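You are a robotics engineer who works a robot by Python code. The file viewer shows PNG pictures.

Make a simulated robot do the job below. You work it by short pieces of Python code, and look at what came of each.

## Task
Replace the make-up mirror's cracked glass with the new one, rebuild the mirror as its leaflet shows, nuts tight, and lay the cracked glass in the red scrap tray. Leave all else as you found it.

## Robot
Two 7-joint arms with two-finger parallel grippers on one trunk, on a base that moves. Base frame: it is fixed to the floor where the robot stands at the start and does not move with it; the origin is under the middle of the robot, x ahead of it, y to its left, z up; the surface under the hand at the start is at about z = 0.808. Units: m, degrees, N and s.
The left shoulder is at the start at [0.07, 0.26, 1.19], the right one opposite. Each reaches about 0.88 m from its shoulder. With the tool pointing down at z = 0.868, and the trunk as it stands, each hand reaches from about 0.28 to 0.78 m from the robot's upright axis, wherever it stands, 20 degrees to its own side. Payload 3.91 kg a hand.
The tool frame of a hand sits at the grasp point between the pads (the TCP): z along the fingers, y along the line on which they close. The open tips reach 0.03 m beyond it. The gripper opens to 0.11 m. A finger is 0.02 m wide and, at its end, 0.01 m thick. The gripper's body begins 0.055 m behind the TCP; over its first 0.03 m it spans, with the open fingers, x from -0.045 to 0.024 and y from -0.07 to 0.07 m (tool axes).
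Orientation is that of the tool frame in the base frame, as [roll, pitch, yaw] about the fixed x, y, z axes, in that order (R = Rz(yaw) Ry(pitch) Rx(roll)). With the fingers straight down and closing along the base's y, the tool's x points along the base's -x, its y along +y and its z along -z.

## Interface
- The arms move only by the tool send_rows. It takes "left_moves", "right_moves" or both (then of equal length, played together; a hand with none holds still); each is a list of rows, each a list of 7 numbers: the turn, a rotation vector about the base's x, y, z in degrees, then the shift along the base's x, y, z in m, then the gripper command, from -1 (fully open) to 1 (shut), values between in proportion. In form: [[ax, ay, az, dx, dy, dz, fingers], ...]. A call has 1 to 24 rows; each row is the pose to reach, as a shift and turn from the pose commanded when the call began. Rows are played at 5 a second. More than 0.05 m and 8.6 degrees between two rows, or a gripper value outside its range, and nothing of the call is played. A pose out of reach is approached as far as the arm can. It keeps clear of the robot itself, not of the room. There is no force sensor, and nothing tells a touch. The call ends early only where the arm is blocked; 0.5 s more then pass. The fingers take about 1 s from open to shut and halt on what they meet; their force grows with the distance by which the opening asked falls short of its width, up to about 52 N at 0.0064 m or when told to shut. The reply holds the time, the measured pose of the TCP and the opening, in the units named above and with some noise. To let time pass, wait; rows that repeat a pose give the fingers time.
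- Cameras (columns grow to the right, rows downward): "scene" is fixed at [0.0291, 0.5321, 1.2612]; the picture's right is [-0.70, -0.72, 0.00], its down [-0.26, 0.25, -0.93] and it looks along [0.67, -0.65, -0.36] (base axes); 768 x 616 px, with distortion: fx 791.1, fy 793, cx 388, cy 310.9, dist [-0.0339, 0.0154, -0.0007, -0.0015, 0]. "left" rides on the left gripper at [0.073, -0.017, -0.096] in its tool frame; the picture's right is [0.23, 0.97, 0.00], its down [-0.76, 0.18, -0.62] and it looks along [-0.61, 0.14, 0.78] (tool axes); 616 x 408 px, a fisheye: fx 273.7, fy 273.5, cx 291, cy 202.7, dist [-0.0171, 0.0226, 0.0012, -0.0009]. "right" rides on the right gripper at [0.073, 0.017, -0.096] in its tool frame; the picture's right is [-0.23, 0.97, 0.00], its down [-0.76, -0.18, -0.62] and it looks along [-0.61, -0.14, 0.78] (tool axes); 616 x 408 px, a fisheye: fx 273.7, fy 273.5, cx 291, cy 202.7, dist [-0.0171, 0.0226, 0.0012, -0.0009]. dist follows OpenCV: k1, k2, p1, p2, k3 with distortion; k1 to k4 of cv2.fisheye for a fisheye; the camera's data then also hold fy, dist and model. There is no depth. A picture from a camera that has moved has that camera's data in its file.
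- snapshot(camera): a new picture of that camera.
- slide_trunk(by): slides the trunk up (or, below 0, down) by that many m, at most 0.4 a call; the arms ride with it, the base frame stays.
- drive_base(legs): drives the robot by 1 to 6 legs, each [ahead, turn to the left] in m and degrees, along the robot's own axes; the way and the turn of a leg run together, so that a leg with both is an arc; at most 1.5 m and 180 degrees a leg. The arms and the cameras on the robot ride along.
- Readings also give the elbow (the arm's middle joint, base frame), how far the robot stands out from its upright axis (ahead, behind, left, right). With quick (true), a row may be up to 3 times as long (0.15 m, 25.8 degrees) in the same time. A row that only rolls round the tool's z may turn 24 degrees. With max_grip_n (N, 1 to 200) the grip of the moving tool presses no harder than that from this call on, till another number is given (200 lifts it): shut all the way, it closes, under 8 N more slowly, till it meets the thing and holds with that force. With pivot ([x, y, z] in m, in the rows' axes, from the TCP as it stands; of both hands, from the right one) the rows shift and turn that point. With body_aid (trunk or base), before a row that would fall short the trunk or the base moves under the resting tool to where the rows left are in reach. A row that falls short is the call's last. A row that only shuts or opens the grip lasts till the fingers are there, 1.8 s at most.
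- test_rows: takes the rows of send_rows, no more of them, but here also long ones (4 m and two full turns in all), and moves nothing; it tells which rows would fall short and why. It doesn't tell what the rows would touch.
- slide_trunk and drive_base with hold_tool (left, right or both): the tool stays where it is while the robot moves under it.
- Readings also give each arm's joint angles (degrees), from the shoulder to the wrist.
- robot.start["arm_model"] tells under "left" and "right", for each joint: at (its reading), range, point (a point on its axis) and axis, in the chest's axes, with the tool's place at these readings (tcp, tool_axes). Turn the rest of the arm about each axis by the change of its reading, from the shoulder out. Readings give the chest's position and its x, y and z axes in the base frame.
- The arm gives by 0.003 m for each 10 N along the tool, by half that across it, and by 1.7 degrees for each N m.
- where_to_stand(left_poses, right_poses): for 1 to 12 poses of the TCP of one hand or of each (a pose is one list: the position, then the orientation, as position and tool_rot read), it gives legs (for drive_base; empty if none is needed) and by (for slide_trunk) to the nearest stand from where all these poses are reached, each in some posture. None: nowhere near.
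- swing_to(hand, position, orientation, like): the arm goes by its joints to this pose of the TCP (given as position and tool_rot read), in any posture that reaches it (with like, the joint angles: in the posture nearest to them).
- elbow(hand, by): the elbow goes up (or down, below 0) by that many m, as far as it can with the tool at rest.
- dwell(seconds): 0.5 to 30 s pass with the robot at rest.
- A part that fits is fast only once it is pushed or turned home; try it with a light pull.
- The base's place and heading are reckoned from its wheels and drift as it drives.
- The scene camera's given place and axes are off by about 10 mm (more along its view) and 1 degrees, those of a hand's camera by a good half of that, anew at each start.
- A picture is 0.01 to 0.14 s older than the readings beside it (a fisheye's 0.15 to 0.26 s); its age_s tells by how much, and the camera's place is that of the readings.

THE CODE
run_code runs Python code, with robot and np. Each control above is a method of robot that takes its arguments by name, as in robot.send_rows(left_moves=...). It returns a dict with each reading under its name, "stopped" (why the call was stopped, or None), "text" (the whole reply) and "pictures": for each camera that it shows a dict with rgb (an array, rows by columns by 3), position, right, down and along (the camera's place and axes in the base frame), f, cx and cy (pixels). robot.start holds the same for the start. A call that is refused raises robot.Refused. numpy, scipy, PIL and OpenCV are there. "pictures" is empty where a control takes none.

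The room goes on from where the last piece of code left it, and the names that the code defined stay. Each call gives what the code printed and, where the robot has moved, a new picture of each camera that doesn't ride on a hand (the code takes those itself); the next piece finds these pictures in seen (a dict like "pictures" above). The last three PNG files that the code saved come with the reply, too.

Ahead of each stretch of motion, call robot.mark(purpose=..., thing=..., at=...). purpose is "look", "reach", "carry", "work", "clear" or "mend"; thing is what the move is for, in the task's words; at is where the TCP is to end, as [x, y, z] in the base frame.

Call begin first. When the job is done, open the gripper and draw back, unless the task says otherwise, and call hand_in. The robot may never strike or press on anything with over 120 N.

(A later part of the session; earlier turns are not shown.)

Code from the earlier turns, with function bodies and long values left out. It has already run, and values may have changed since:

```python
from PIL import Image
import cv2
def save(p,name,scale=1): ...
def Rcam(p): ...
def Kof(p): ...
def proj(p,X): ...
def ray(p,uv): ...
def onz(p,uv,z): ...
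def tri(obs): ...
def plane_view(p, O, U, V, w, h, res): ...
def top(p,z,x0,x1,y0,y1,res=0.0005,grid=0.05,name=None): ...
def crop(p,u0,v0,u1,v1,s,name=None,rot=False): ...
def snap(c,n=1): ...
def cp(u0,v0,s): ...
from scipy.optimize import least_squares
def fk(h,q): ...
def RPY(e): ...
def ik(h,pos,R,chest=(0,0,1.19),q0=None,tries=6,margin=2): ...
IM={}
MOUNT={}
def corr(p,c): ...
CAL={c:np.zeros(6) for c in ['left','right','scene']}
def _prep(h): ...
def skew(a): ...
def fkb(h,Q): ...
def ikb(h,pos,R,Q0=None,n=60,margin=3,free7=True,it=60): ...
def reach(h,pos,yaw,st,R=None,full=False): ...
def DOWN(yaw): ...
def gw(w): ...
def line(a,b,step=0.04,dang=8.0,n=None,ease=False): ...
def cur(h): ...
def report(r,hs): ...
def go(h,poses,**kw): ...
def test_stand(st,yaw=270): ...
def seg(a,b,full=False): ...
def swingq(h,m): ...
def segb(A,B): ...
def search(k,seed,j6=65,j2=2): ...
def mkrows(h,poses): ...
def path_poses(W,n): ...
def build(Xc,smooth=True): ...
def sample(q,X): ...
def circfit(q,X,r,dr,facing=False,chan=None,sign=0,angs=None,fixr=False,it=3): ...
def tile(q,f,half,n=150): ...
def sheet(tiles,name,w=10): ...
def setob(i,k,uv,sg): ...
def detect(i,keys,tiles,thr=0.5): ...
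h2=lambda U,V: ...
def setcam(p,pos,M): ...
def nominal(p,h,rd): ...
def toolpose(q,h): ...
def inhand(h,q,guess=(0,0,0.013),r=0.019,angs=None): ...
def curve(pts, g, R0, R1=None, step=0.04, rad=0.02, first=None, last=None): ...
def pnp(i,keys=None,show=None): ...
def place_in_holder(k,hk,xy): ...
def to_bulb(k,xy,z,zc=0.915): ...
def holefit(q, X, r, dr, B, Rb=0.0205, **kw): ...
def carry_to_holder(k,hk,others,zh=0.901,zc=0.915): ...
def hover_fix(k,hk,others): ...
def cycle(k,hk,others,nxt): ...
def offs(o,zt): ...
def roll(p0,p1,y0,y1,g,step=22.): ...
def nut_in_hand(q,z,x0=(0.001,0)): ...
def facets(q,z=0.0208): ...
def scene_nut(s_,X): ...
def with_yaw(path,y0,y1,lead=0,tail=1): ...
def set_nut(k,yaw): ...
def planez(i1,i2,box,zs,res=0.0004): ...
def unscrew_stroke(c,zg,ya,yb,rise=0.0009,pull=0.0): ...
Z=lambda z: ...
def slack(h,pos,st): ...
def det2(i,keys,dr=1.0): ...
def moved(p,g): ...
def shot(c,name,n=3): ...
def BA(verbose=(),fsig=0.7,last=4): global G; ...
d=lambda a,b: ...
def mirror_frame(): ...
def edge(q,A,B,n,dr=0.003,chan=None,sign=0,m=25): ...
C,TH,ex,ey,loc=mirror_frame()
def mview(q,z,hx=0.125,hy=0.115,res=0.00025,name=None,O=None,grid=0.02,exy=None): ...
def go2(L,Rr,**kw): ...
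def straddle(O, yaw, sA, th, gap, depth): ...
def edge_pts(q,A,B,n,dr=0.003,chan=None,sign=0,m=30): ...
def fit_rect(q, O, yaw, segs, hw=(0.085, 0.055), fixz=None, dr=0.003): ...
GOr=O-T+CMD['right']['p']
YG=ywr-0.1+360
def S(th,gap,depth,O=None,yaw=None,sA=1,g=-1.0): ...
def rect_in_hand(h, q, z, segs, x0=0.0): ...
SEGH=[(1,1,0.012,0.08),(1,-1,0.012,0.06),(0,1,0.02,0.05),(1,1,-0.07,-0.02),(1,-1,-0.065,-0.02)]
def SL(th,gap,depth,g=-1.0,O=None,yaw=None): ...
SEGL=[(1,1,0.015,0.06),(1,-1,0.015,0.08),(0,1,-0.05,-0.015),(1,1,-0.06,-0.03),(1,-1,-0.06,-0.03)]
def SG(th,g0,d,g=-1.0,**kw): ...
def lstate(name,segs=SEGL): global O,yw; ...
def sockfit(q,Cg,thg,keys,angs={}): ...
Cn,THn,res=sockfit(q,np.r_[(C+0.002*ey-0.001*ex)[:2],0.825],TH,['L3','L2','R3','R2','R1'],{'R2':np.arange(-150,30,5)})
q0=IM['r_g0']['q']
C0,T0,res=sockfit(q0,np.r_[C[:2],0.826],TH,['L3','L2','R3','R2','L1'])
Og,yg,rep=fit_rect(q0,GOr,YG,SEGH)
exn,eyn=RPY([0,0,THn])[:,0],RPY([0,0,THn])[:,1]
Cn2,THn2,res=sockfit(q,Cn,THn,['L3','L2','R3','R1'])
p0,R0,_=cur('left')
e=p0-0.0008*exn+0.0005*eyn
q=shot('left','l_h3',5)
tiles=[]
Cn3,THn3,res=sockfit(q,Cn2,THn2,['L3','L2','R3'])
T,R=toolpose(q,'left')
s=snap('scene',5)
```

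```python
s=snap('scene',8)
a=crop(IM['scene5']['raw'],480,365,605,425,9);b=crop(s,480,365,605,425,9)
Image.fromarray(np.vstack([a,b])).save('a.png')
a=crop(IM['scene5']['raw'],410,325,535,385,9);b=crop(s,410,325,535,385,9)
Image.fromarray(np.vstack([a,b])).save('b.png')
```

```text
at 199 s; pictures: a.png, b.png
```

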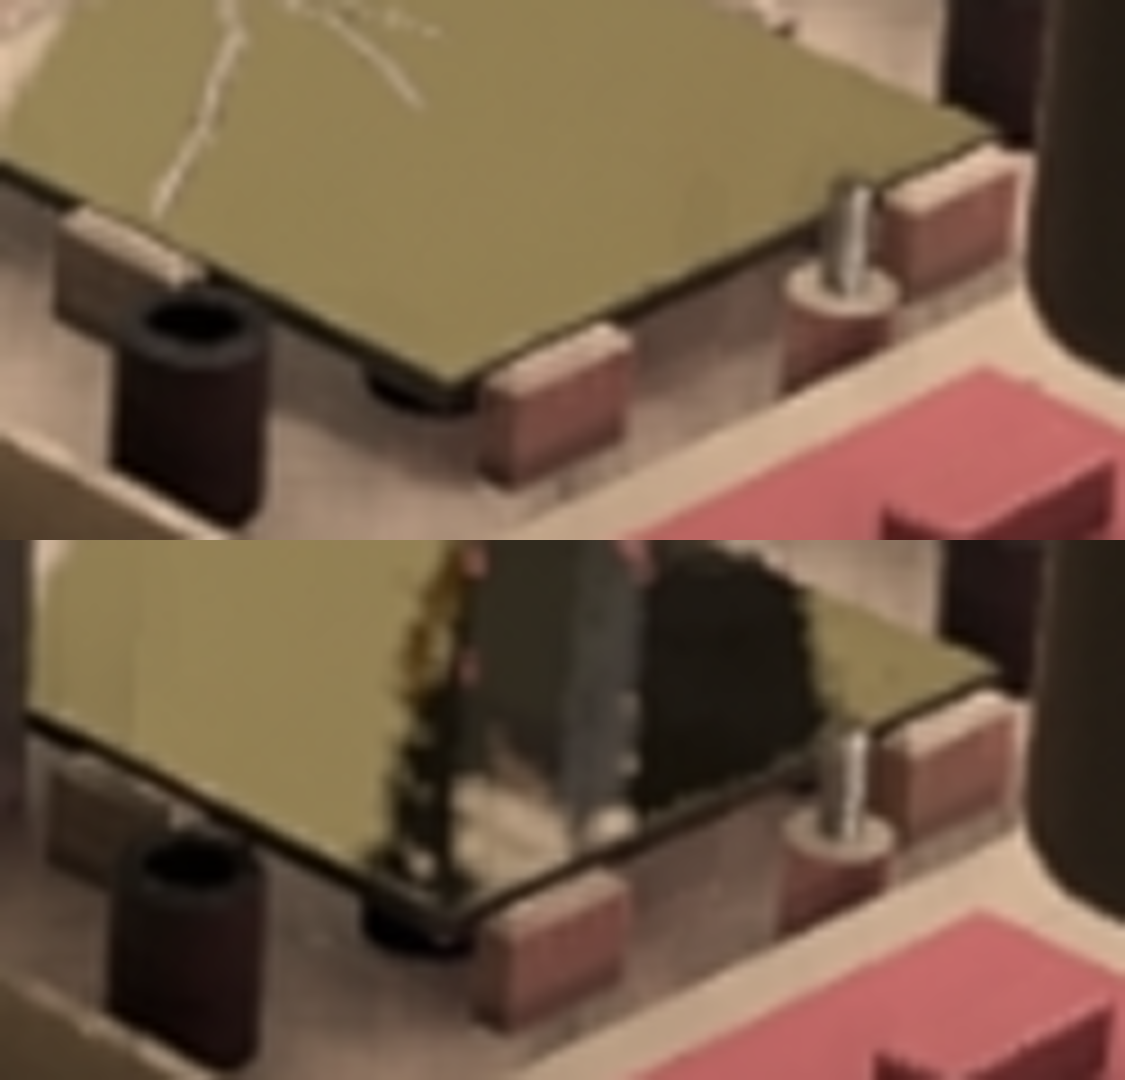

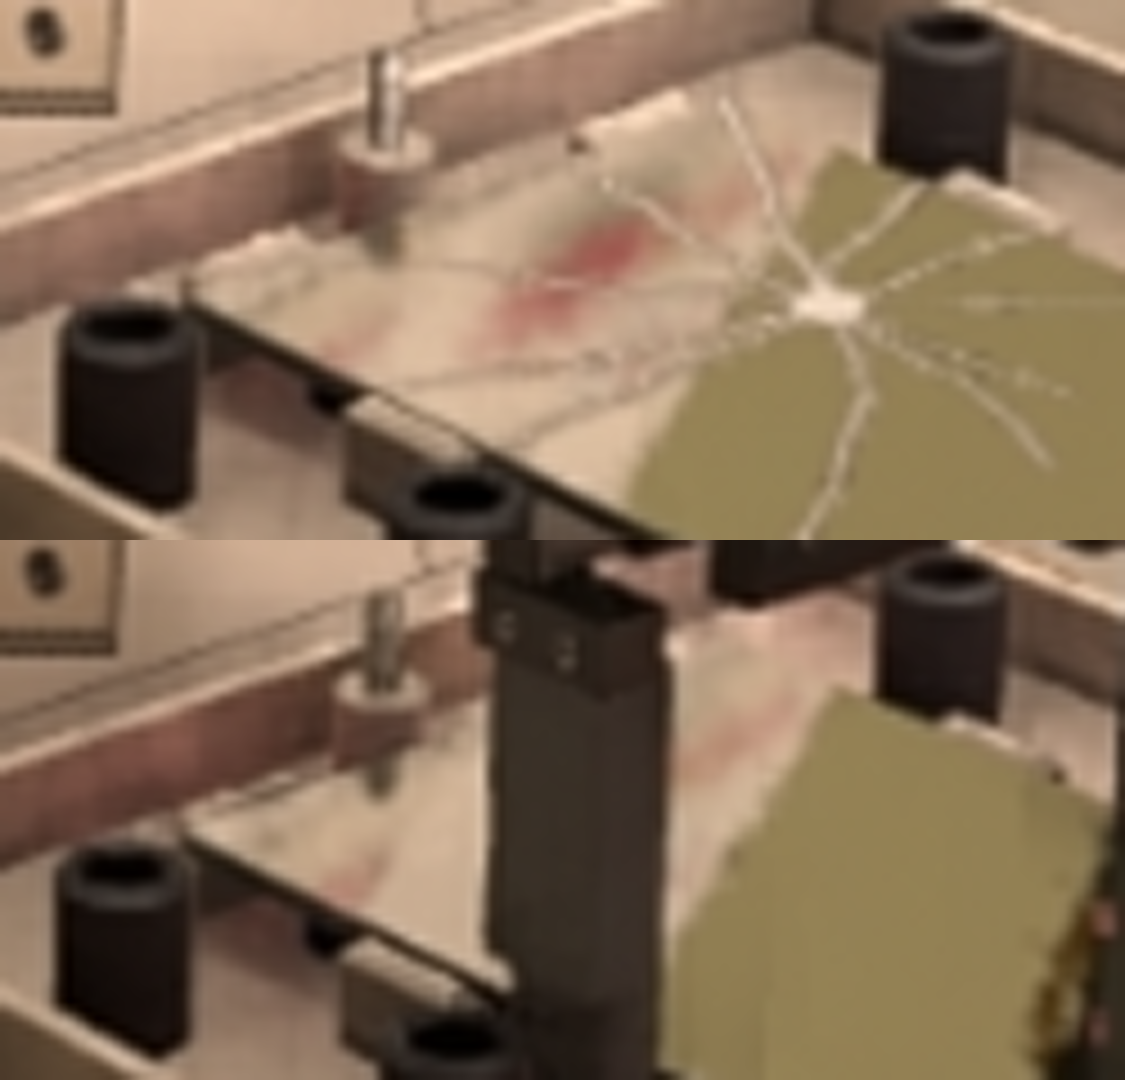

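```python
p0,R0,_=cur('left')
e=p0-[0,0,0.0017]
r=go('left',[(e,R0,1.0),(e,R0,1.0),(e,R0,-1.0)])
q=shot('left','l_h4',5);save(q,'c.png',2)
Cn4,THn4,res=sockfit(q,Cn3,THn3,['L3','L2','R3']);print(Cn4,THn4,res)
T,R=toolpose(q,'left');print(T,((T-Cn4)@RPY([0,0,THn4])*1000).round(2),np.degrees(np.arctan2(R[1,0],R[0,0]))-THn4, R[:,2])
print(rect_in_hand('left',q,0.0183,SEGL))
def cmp5():
    s=snap('scene',8)
    a=crop(IM['scene5']['raw'],480,365,605,425,9);b=crop(s,480,365,605,425,9)
    Image.fromarray(np.vstack([a,b])).save('a.png')
    a=crop(IM['scene5']['raw'],410,325,535,385,9);b=crop(s,410,325,535,385,9)
    Image.fromarray(np.vstack([a,b])).save('b.png');return s
s=cmp5()
```

```text
left t=199.7 pos [ 0.5828 -0.196   0.8353] err mm [-0.4  0.4  2.2] rot err [-0.01 -0.1   0.04] w 0.11 q [95.3, -17.5, -117.3, 78.4, -62.5, 10.5, 8.7] 
[ 0.58279445 -0.19564179  0.8264485 ] -4.785443155345673 [-0.36  0.04  0.47 -0.27  0.04  0.11]
[ 0.58296163 -0.19611927  0.83480984] [ 0.21 -0.46  8.36] 0.08371439773292799 [ 8.21982350e-04 -9.56878690e-06 -9.99999662e-01]
(array([ 4.09504090e-04,  6.67732549e-05, -1.82034535e-02]), np.float64(-0.11484777086888232), [(1, 1, -0.06, 0.57), (1, -1, -0.08, 0.97), (0, 1, 0.01, 0.87), (1, 1, 0.03, 1.0), (1, -1, 0.08, 0.93)])
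at 200 s; pictures: scene, c.png, a.png, b.png
```

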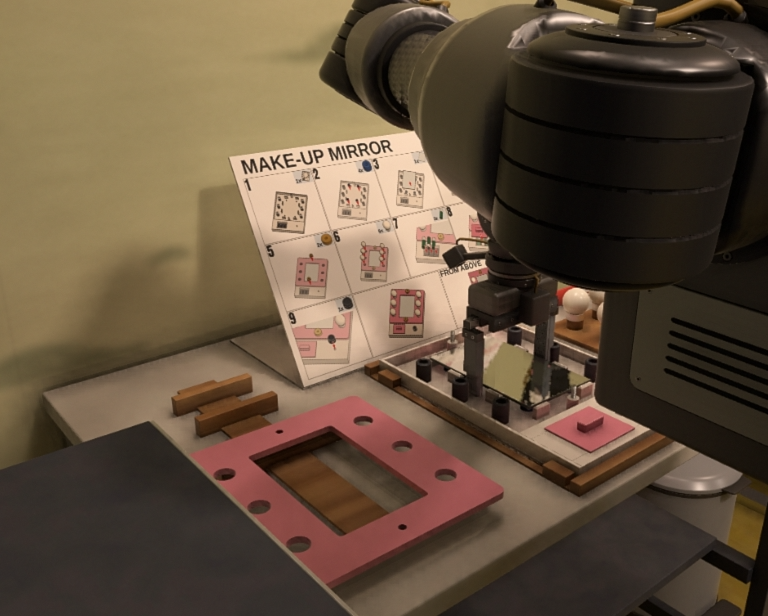

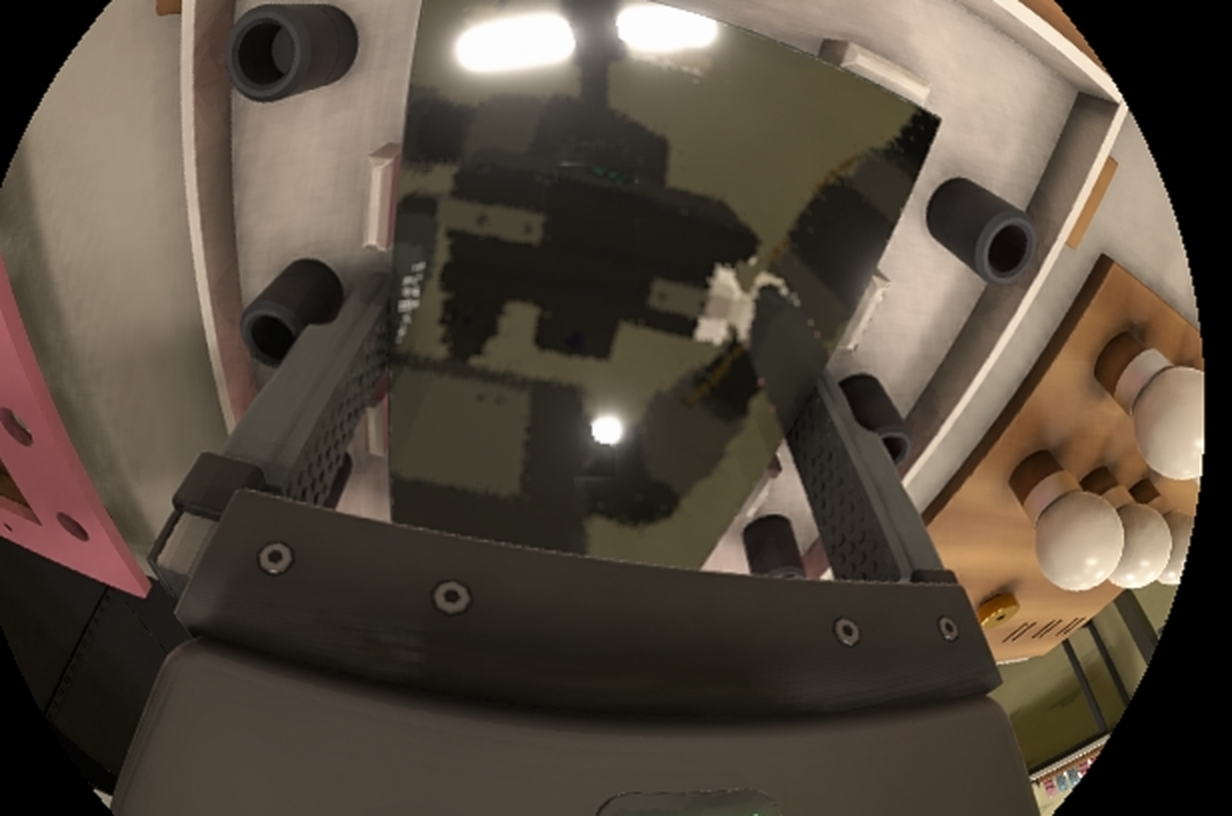

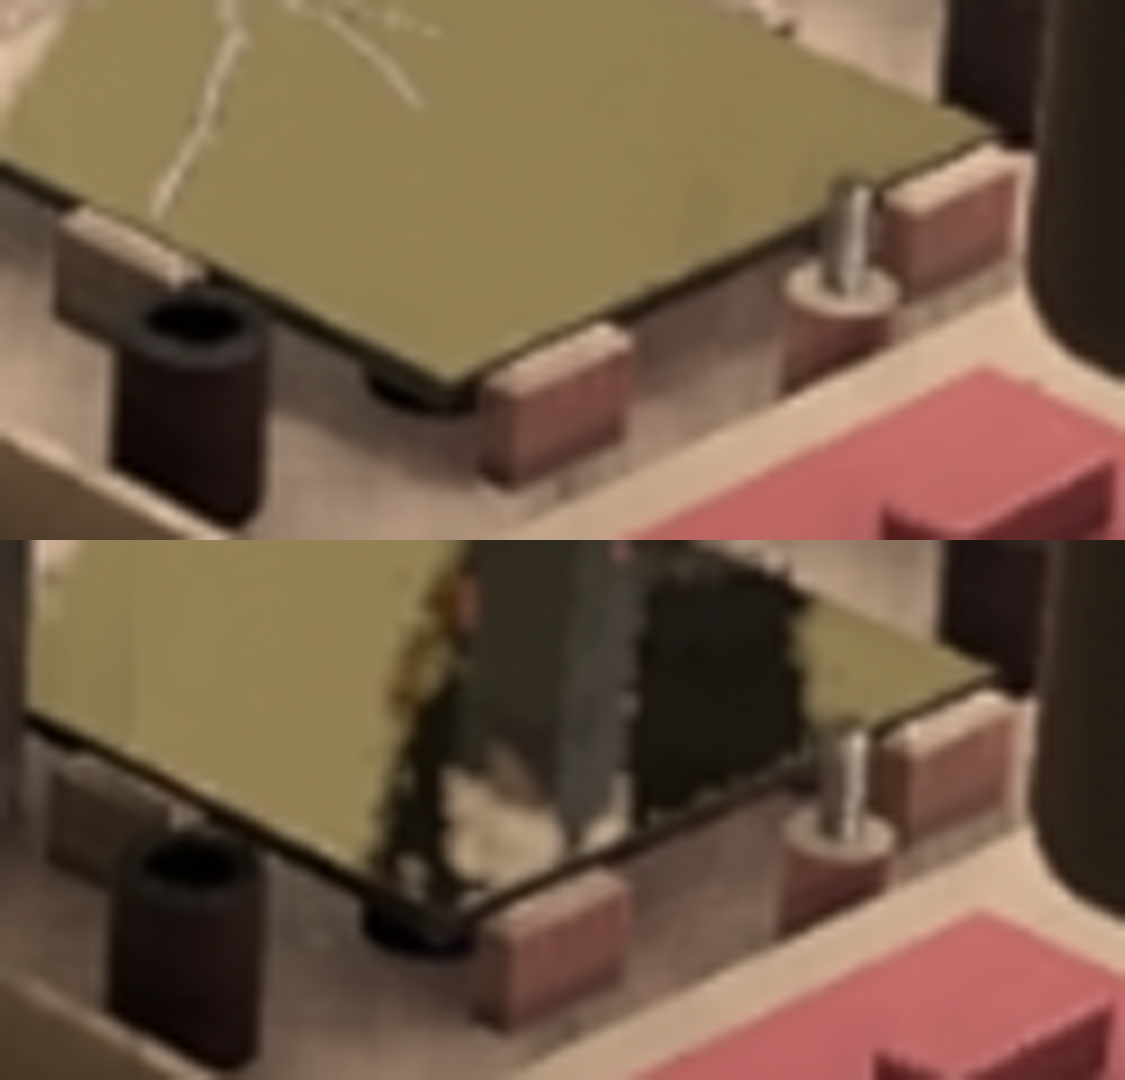

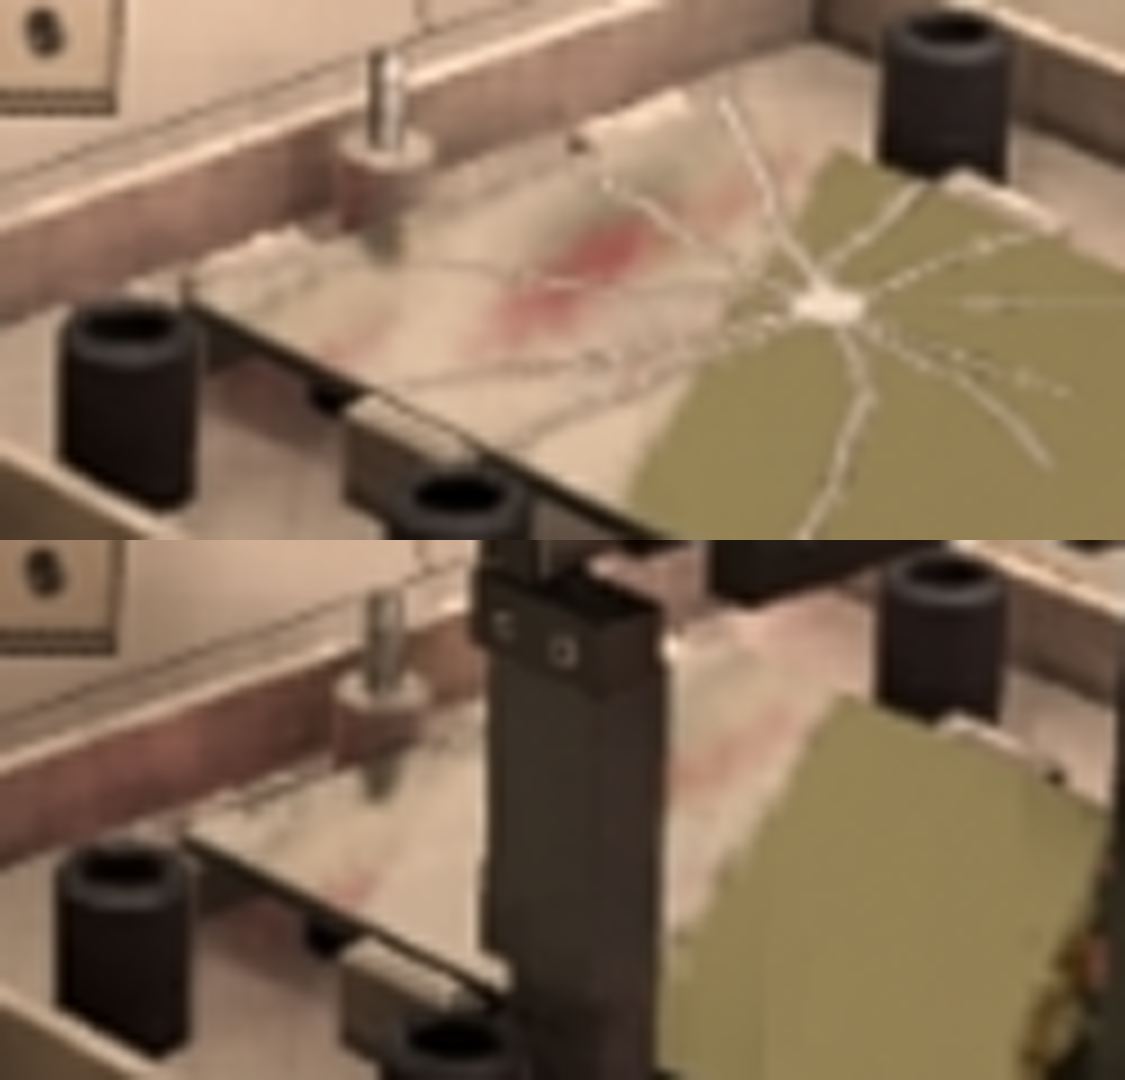

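```python
p0,R0,_=cur('left')
ON=np.r_[p0[:2],0.8168];kw=dict(O=ON,yaw=TH+0.3)
rows=[SG(0,-0.0012,0.012,**kw),SG(0.5,-0.0028,0.012,**kw),SG(2.2,-0.003,0.0117,**kw),SG(4,-0.003,0.0114,**kw),SG(6,-0.003,0.0111,**kw),SG(7.5,-0.003,0.0109,**kw),SG(7.7,-0.003,0.0109,**kw)]
robot.mark(purpose='clear',thing='new glass',at=rows[-1][0].tolist())
r=go('left',rows)
O,yw=np.r_[Cn4[:2],0.817],THn4
q=lstate('l_h5');save(q,'c.png',2)
Cn5,THn5,res=sockfit(q,Cn4,THn4,['L3','L2','R3']);print(Cn5,THn5,res)
s=cmp5()
```

```text
left t=201.2 pos [ 0.5828 -0.1947  0.8433] err mm [-0.5  1.2  0.3] rot err [ 0.48 -0.24 -0.06] w 0.11 q [94.9, -11.4, -114.3, 85.5, -57.9, 5.4, 9.3] 
[ 0.5828 -0.1953  0.818 ] -2.15 [(1, 1, -1.14, 0.33), (1, -1, 0.87, 0.23), (0, 1, 0.26, 0.4), (1, 1, -0.04, 0.83), (1, -1, -0.05, 0.27)]
A tip [  2.57  51.36 -11.41]
B tip [ -2.58 -57.64   2.49]
[ 0.58253518 -0.1962603   0.82706164] -5.235464011296929 [-0.03 -0.27  0.11  0.35 -0.17 -0.01]
at 201 s; pictures: scene, c.png, a.png, b.png
```

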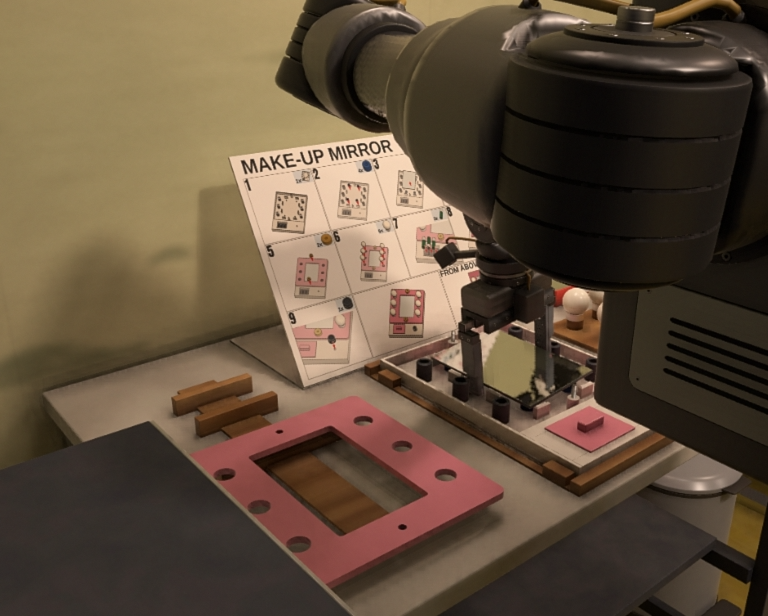

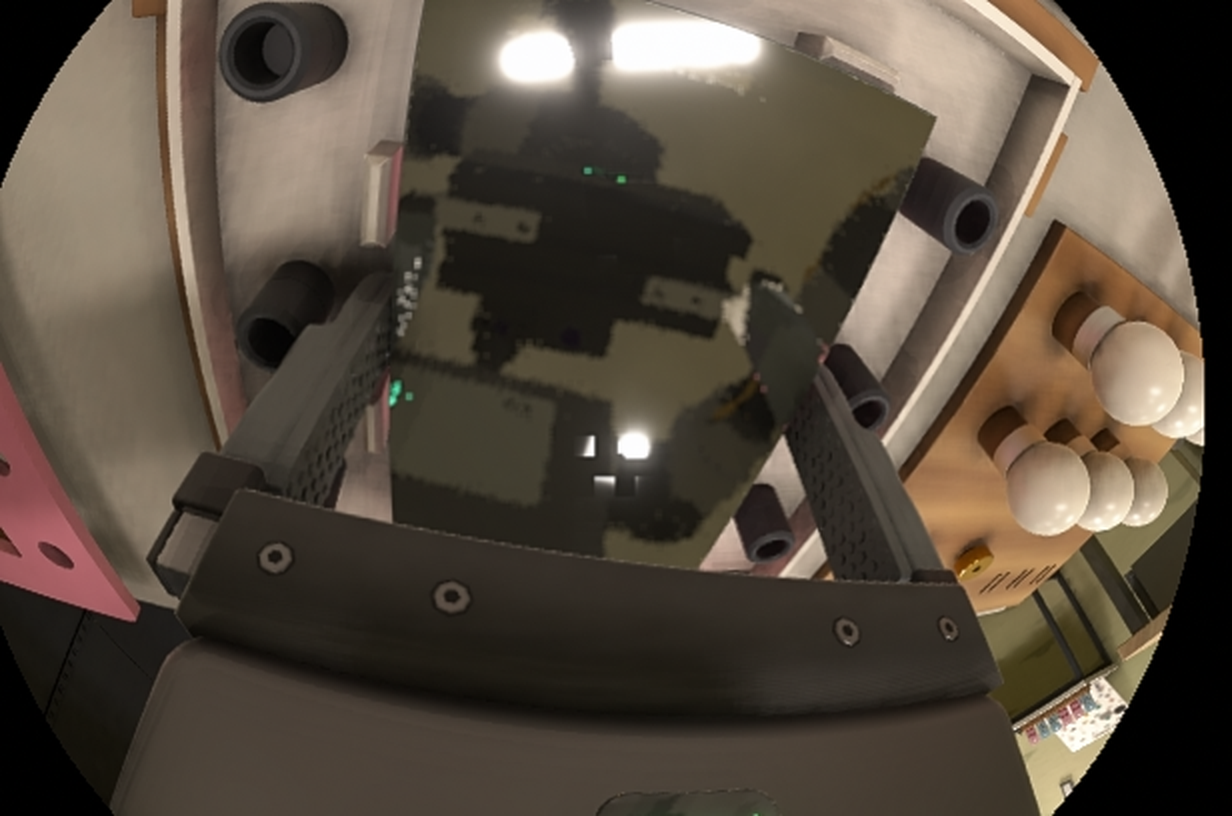

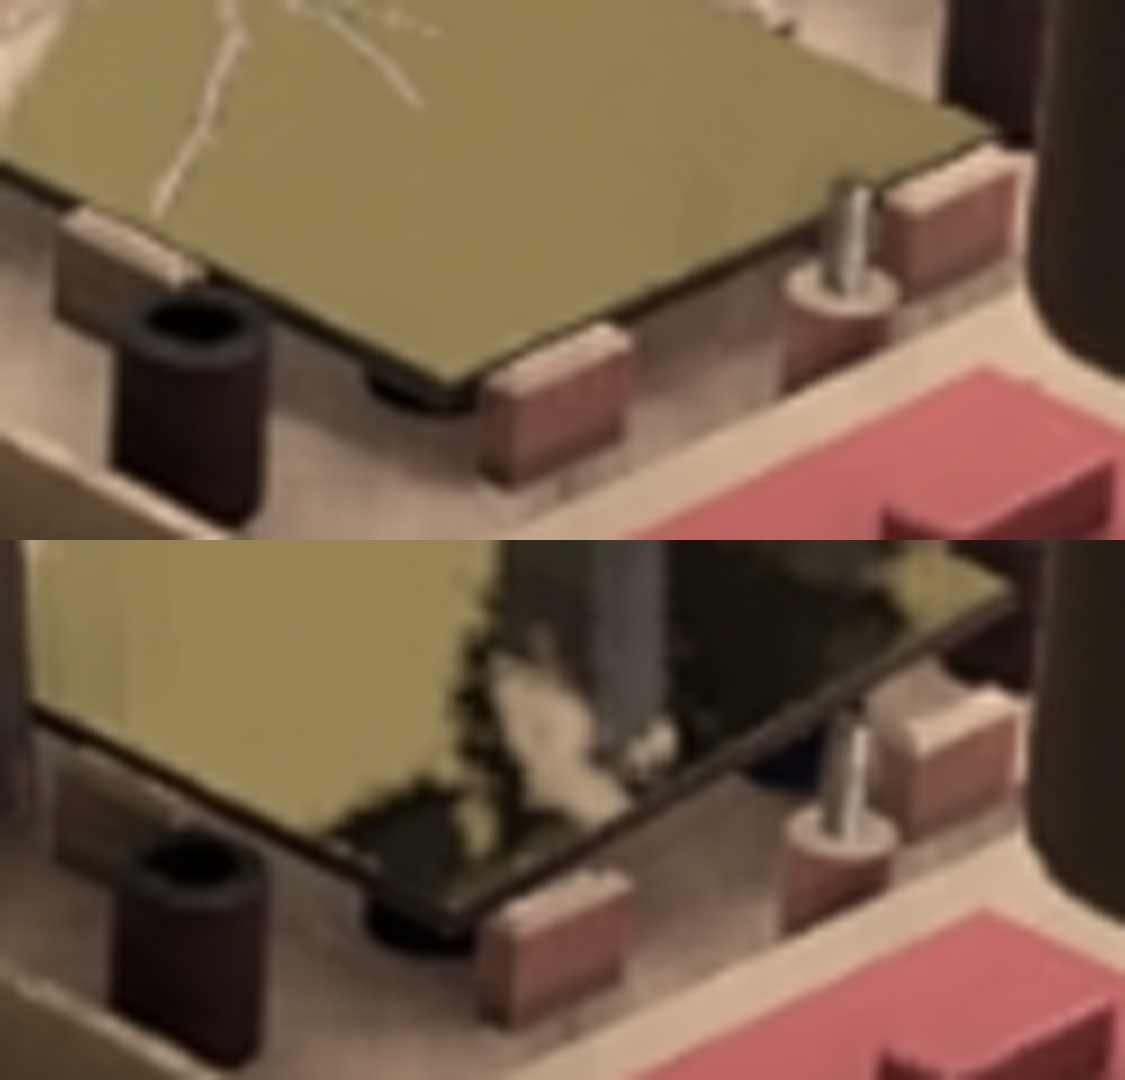

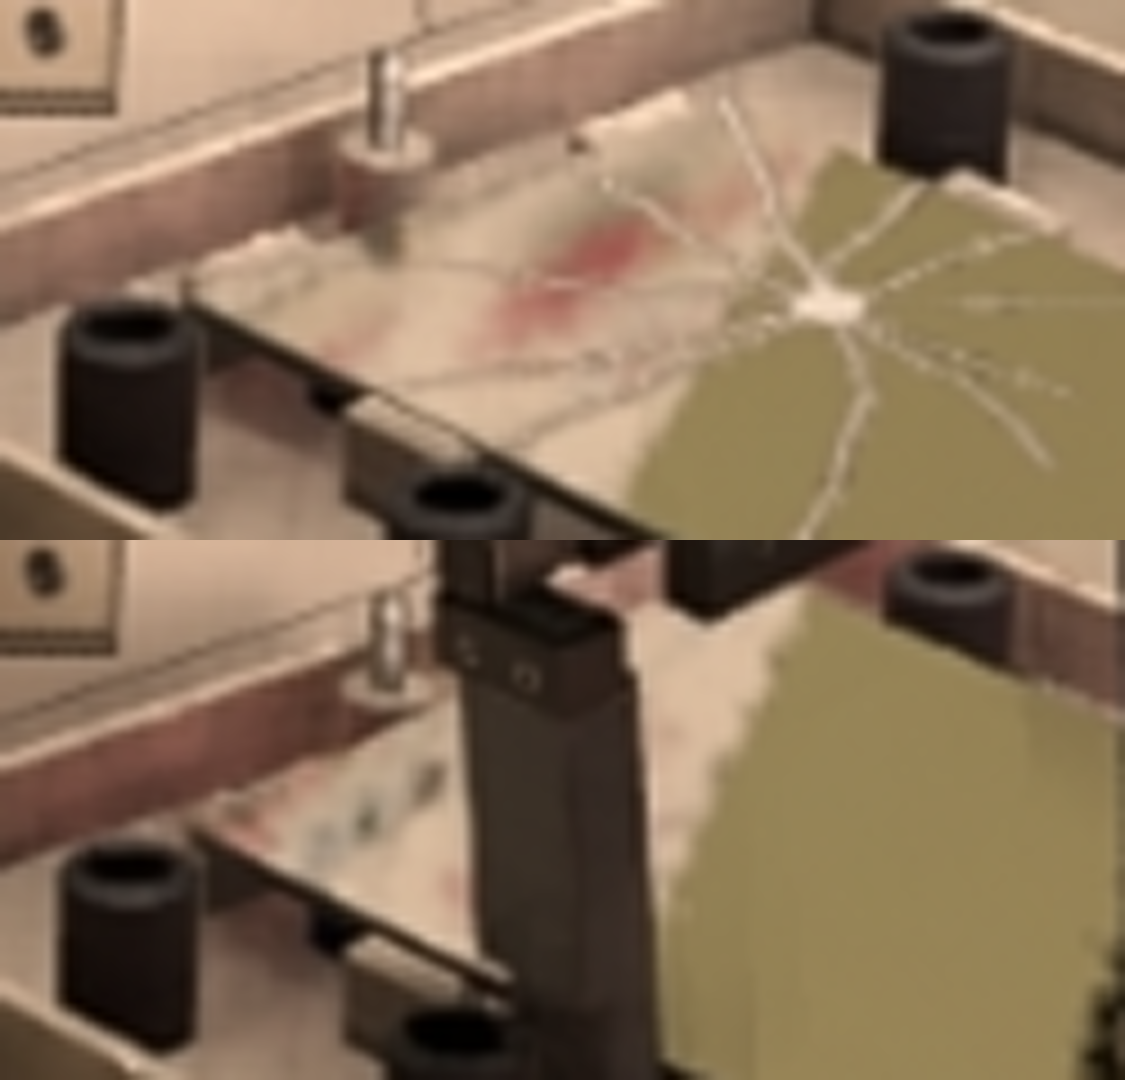

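```python
import time
def glass_in_hand(q,h='left',v0=(0,0,0.018,0,0,0),segs=SEGL):
    m=corr(MOUNT[h],CAL[h]);R0=DOWN(0);m=setcam(m,R0@m['position'],Rcam(m)@R0.T);m['rgb']=q['rgb']
    return m
def refl_shift(qa,qb,box=(240,75,350,160)):
    u0,v0,u1,v1=box
    a=qa['rgb'][v0:v1,u0:u1].astype(np.float32).mean(2);b=qb['rgb'][v0:v1,u0:u1].astype(np.float32).mean(2)
    a=np.minimum(a,90);b=np.minimum(b,90)
    return np.round(cv2.phaseCorrelate(a,b,cv2.createHanningWindow(a.shape[::-1],cv2.CV_32F))[0],2)
ref=IM['l_h2']['q']
for k in('l_h3','l_h4','l_h5'): print(k,refl_shift(ref,IM[k]['q']))
for i in range(3):
    r=robot.snapshot(camera='left');print(r.get('time_s'),refl_shift(ref,r['pictures']['left']));time.sleep(0.4)
save(r['pictures']['left'],'a.png',2)
```

```text
l_h3 [-0.21  0.47]
l_h4 [-0.97  0.12]
l_h5 [-4.05 -0.92]
None [-3.96 -0.86]
None [-4.01 -0.87]
None [-4.04 -0.89]
at 201 s; pictures: a.png
```

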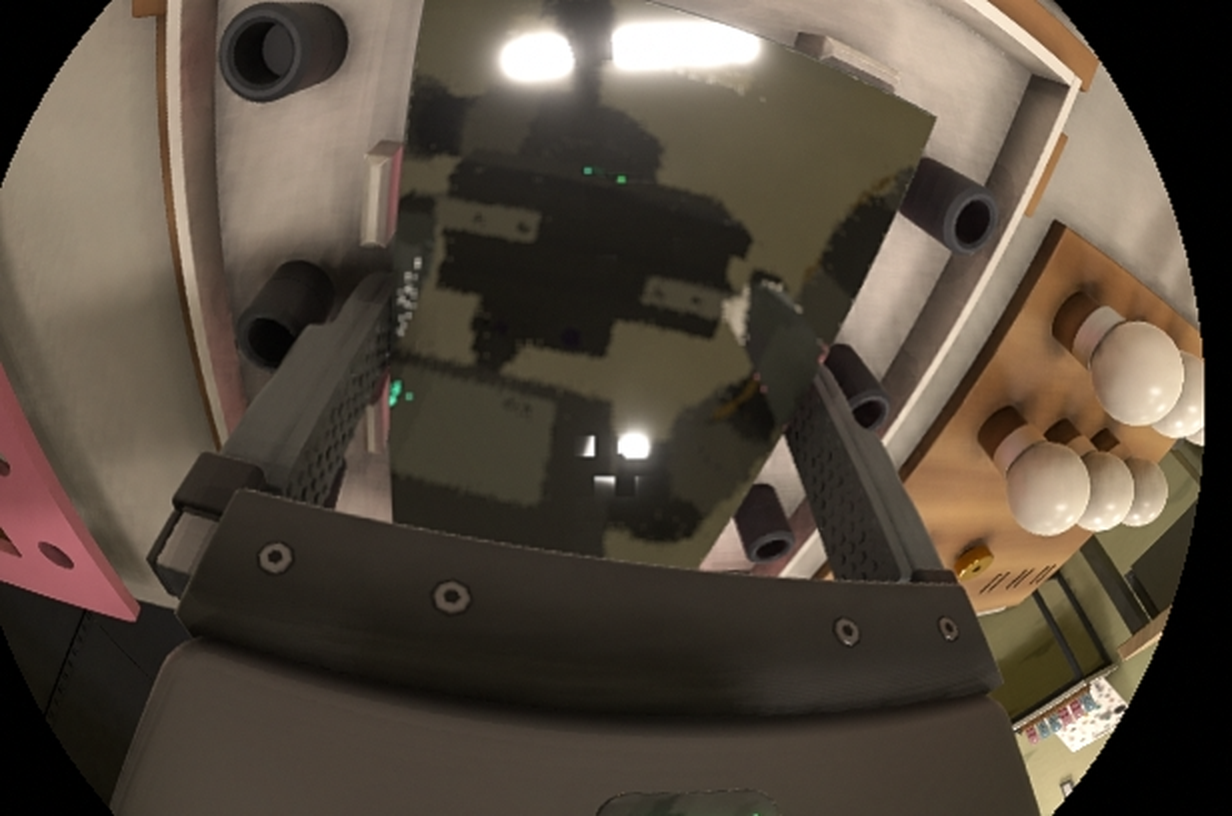

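```python
r=robot.dwell(seconds=2.0);report(r,['left'])
q=shot('left','l_h6',5);print(refl_shift(ref,q));save(q,'c.png',2)
```

```text
left t=203.2 pos [ 0.5828 -0.1948  0.8431] err mm [-0.5  1.1  0.1] rot err [ 0.59 -0.15 -0.16] w 0.11 q [94.9, -11.5, -114.4, 85.4, -58.0, 5.6, 9.2] 
[-4.29  0.46]
at 203 s; pictures: scene, c.png
```

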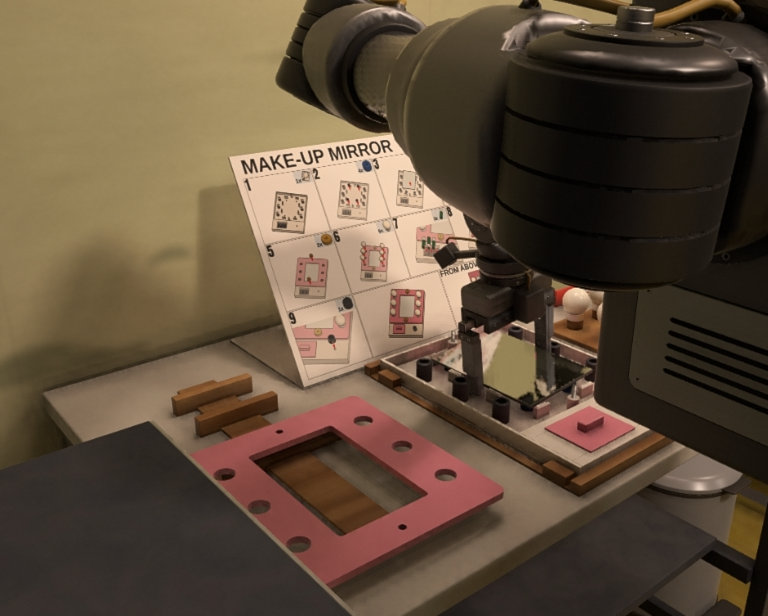

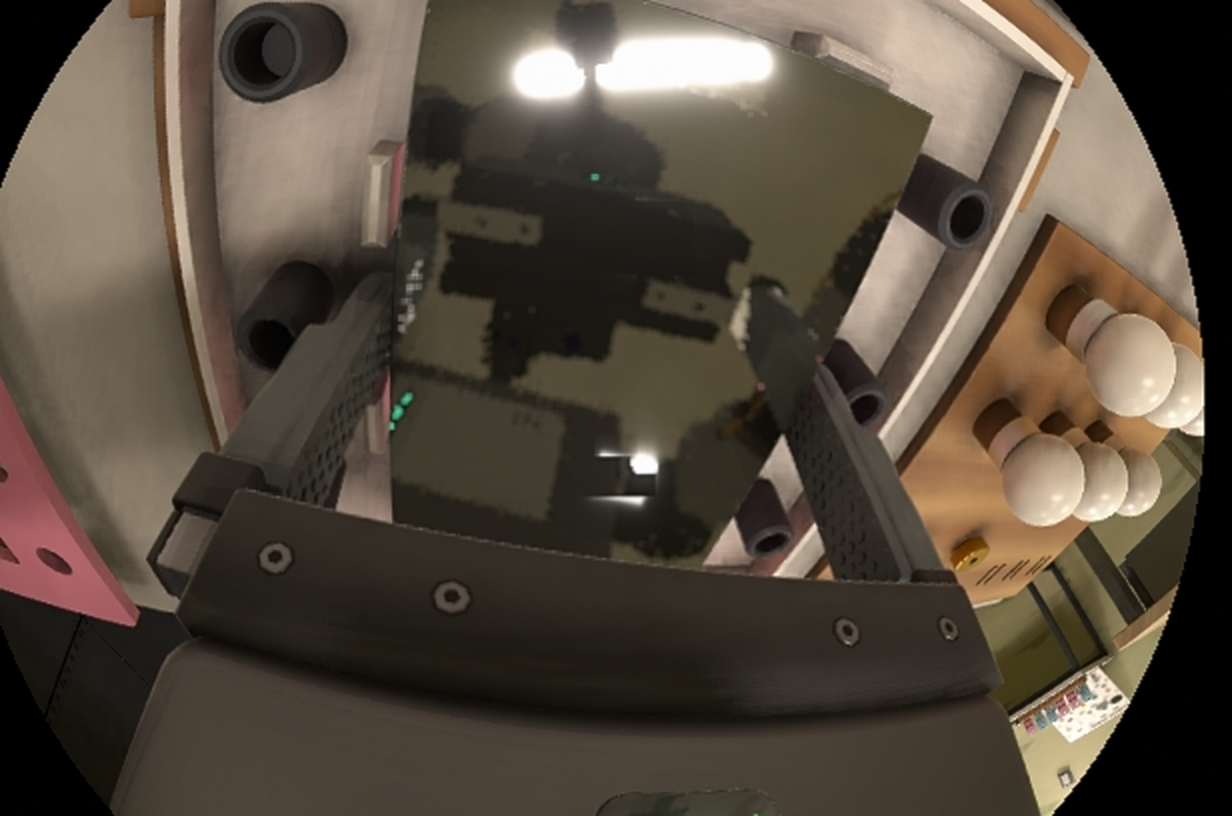

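```python
def fit_glass(q,v0,segs=SEGL,tilt=None,dr=0.003):
    # v: centre of top, rpy (deg); tilt: prior (roll,pitch)
    v=np.array(v0,float);hw=(0.085,0.055)
    for it in range(3):
        R=RPY(v[3:]);D=[]
        for ax,sd,a,b in segs:
            n=R[:,ax]*sd;t=R[:,1-ax];Pp=edge_pts(q,v[:3]+n*hw[ax]+t*a,v[:3]+n*hw[ax]+t*b,n,dr=dr if it==0 else 0.0012);D.append((ax,sd,Pp-q['position']))
        def f(v):
            R=RPY(v[3:]);o=[]
            for ax,sd,d in D:
                X=q['position']+d*(((v[:3]-q['position'])@R[:,2])/(d@R[:,2]))[:,None];o.append(((X-v[:3])@R[:,ax]*sd-hw[ax])/0.0002)
            return np.r_[np.concatenate(o),np.repeat((v[3:5]-tilt)/0.1,10)]
        s_=least_squares(f,v,loss='cauchy',x_scale=[1e-3]*3+[.3]*3);v=s_.x
    return v,round(float((np.abs(s_.fun)<2).mean()),2)
def mcam(q,h='left'):
    m=corr(MOUNT[h],CAL[h]);R0=DOWN(0);m=setcam(m,R0@m['position'],Rcam(m)@R0.T);m['rgb']=q['rgb'];return m
for k in('l_h2','l_h3','l_h4','l_h5','l_h6'):
    sh=refl_shift(ref,IM[k]['q']);tl=np.array([-sh[0]/5.1,0])
    v,inl=fit_glass(mcam(IM[k]['q']),[0.0004,0,-0.018,*tl,-0.1],tilt=tl,dr=0.002);R=RPY(v[3:])
    print(k,(v[:3]*1000).round(2),v[3:].round(2),inl,'depth A,B',((v[:3]+0.055*R[:,1])[2]*1000+30).round(2),((v[:3]-0.055*R[:,1])[2]*1000+30).round(2))
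Cn6,THn6,res=sockfit(q,Cn5,THn5,['L3','L2','R3','R1']);print(Cn6,THn6,res)
T,R=toolpose(q,'left');Rn=RPY([0,0,THn6]);print('A tip in nest',((T+R@[0,-0.055,0.03]-Cn6)@Rn*1000).round(2))
T4,R4=toolpose(IM['l_h4']['q'],'left');print('before',((T4+R4@[0,-0.055,0.03]-Cn4)@RPY([0,0,THn4])*1000).round(2))
s=cmp5()
b=crop(s,350,330,640,500,4,'c.png')
```

```text
l_h2 [  0.55  -0.16 -17.85] [-0.    0.02 -0.13] 0.93 depth A,B 12.15 12.15
l_h3 [  0.71  -0.04 -17.72] [ 0.04  0.06 -0.07] 0.84 depth A,B 12.32 12.24
l_h4 [  0.45  -0.04 -18.17] [ 0.19  0.05 -0.15] 0.91 depth A,B 12.02 11.65
l_h5 [  0.13  -0.18 -19.62] [ 0.79  0.04 -0.02] 0.83 depth A,B 11.15 9.62
l_h6 [  0.28  -0.38 -20.14] [ 0.84  1.13 -0.11] 0.73 depth A,B 10.67 9.05
[ 0.58333898 -0.19659799  0.82647713] -4.976732877835811 [-0.35  0.13  0.23 -0.48  0.21  0.24 -0.06 -0.2 ]
A tip in nest [ -0.37  52.68 -20.47]
before [  0.15  54.54 -21.64]
at 203 s; pictures: a.png, b.png, c.png
```

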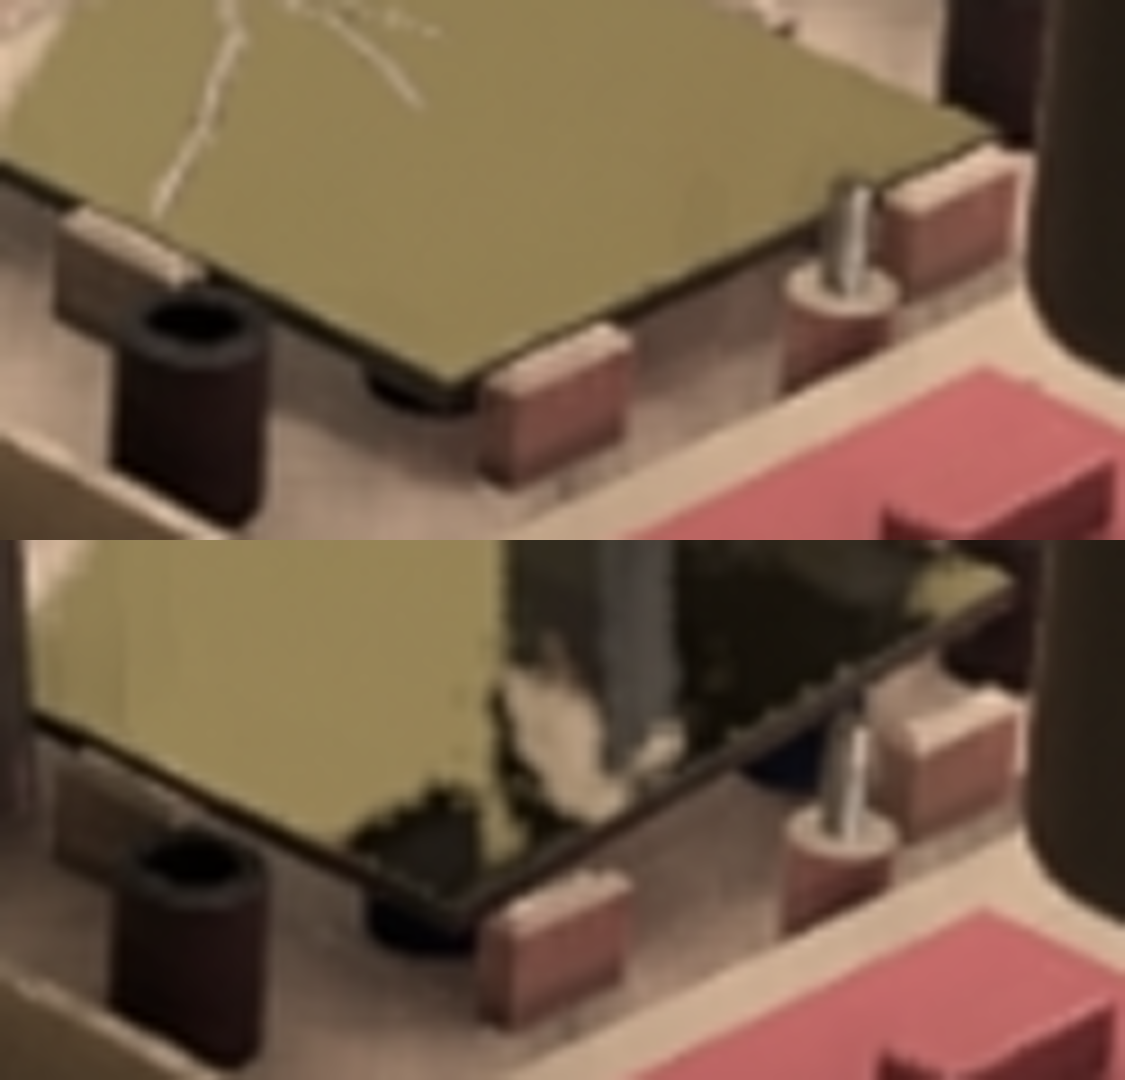

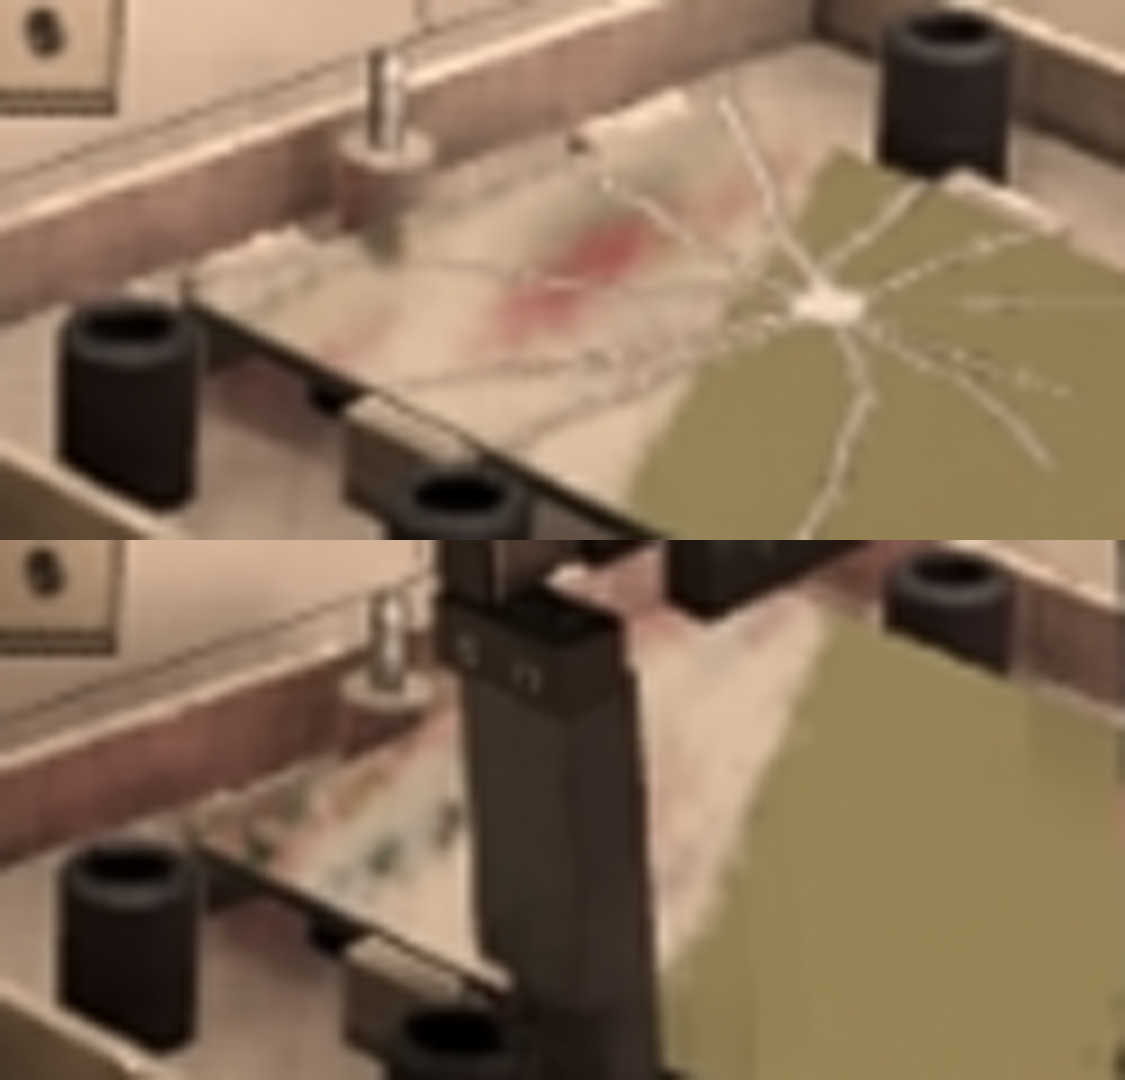

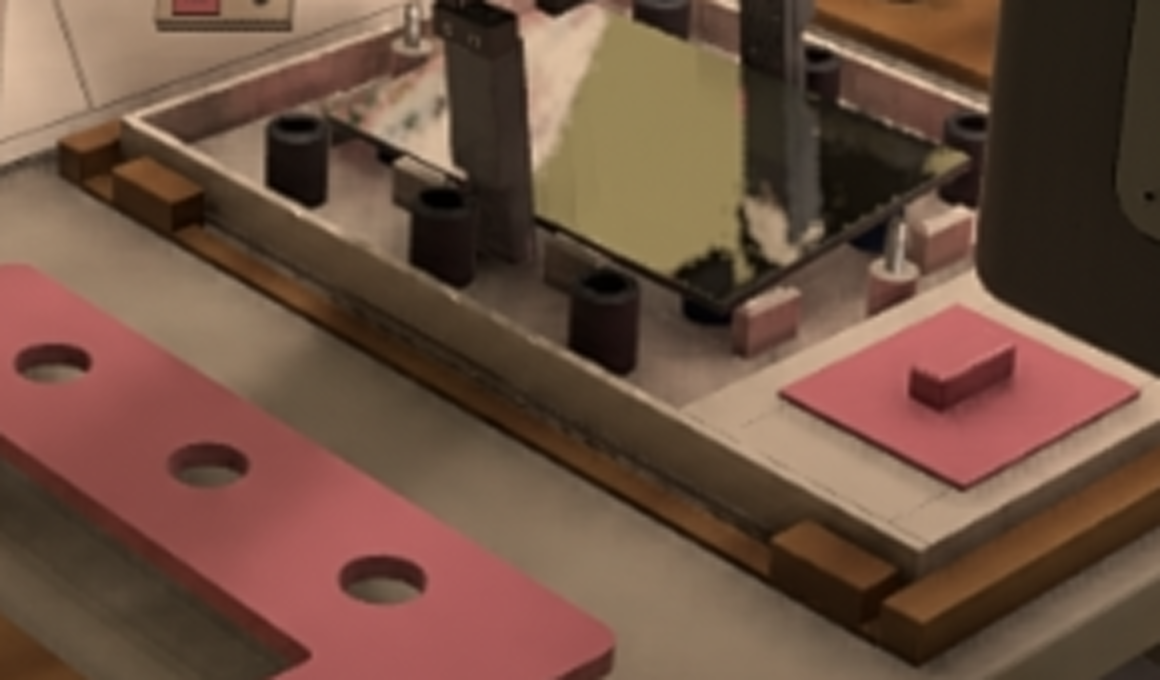

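```python
rows=[SG(6,-0.002,0.0109,**kw),SG(4,-0.0014,0.011,**kw),SG(2.2,-0.0012,0.0111,**kw),SG(1.0,-0.0012,0.0112,**kw),SG(0.5,-0.0012,0.0112,**kw),SG(0.5,-0.0016,0.0112,**kw),SG(0.5,-0.0032,0.0112,**kw),SG(0.5,-0.0046,0.0112,**kw),SG(0.5,-0.005,0.0112,**kw),SG(0.5,-0.005,0.0112,**kw)]
robot.mark(purpose='mend',thing='new glass',at=rows[-1][0].tolist())
r=go('left',rows)
def lrep(k):
    q=shot('left',k,5);sh=refl_shift(ref,q);tl=np.array([-sh[0]/5.1,sh[1]/5.1])
    v,inl=fit_glass(mcam(q),[0.0004,0,-0.020,*tl,-0.1],tilt=tl,dr=0.002);R=RPY(v[3:])
    print(k,sh,(v[:3]*1000).round(2),v[3:].round(2),inl,'depth A,B',((v[:3]+0.055*R[:,1])[2]*1000+30).round(2),((v[:3]-0.055*R[:,1])[2]*1000+30).round(2))
    Cx,Tx,res=sockfit(q,Cn6,THn6,['L3','L2','R3']);print(Cx,Tx,res)
    T,R=toolpose(q,'left');Rn=RPY([0,0,Tx]);print('A,B tip in nest',((T+R@[0,-0.055,0.03]-Cx)@Rn*1000).round(2),((T+R@[0,0.055,0.03]-Cx)@Rn*1000).round(2))
    save(q,'c.png',2);return q
q=lrep('l_h7');s=cmp5()
```

```text
left t=205.3 pos [ 0.5833 -0.1962  0.8364] err mm [0.5 5.  0.3] rot err [ 0.3  -0.02  0.04] w 0.11 q [95.1, -17.6, -116.9, 78.1, -62.9, 10.6, 8.4] 
l_h7 [-0.02 -0.67] [  0.77  -0.18 -19.53] [ 0.   -0.11 -0.16] 0.89 depth A,B 10.48 10.47
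[ 0.58354602 -0.19600749  0.82700215] -4.799349567301241 [-0.31 -0.02  0.5  -0.12 -0.01  0.1 ]
A,B tip in nest [ -0.3   54.58 -20.8 ] [ -0.1  -55.42 -20.56]
at 205 s; pictures: scene, c.png, a.png, b.png
```

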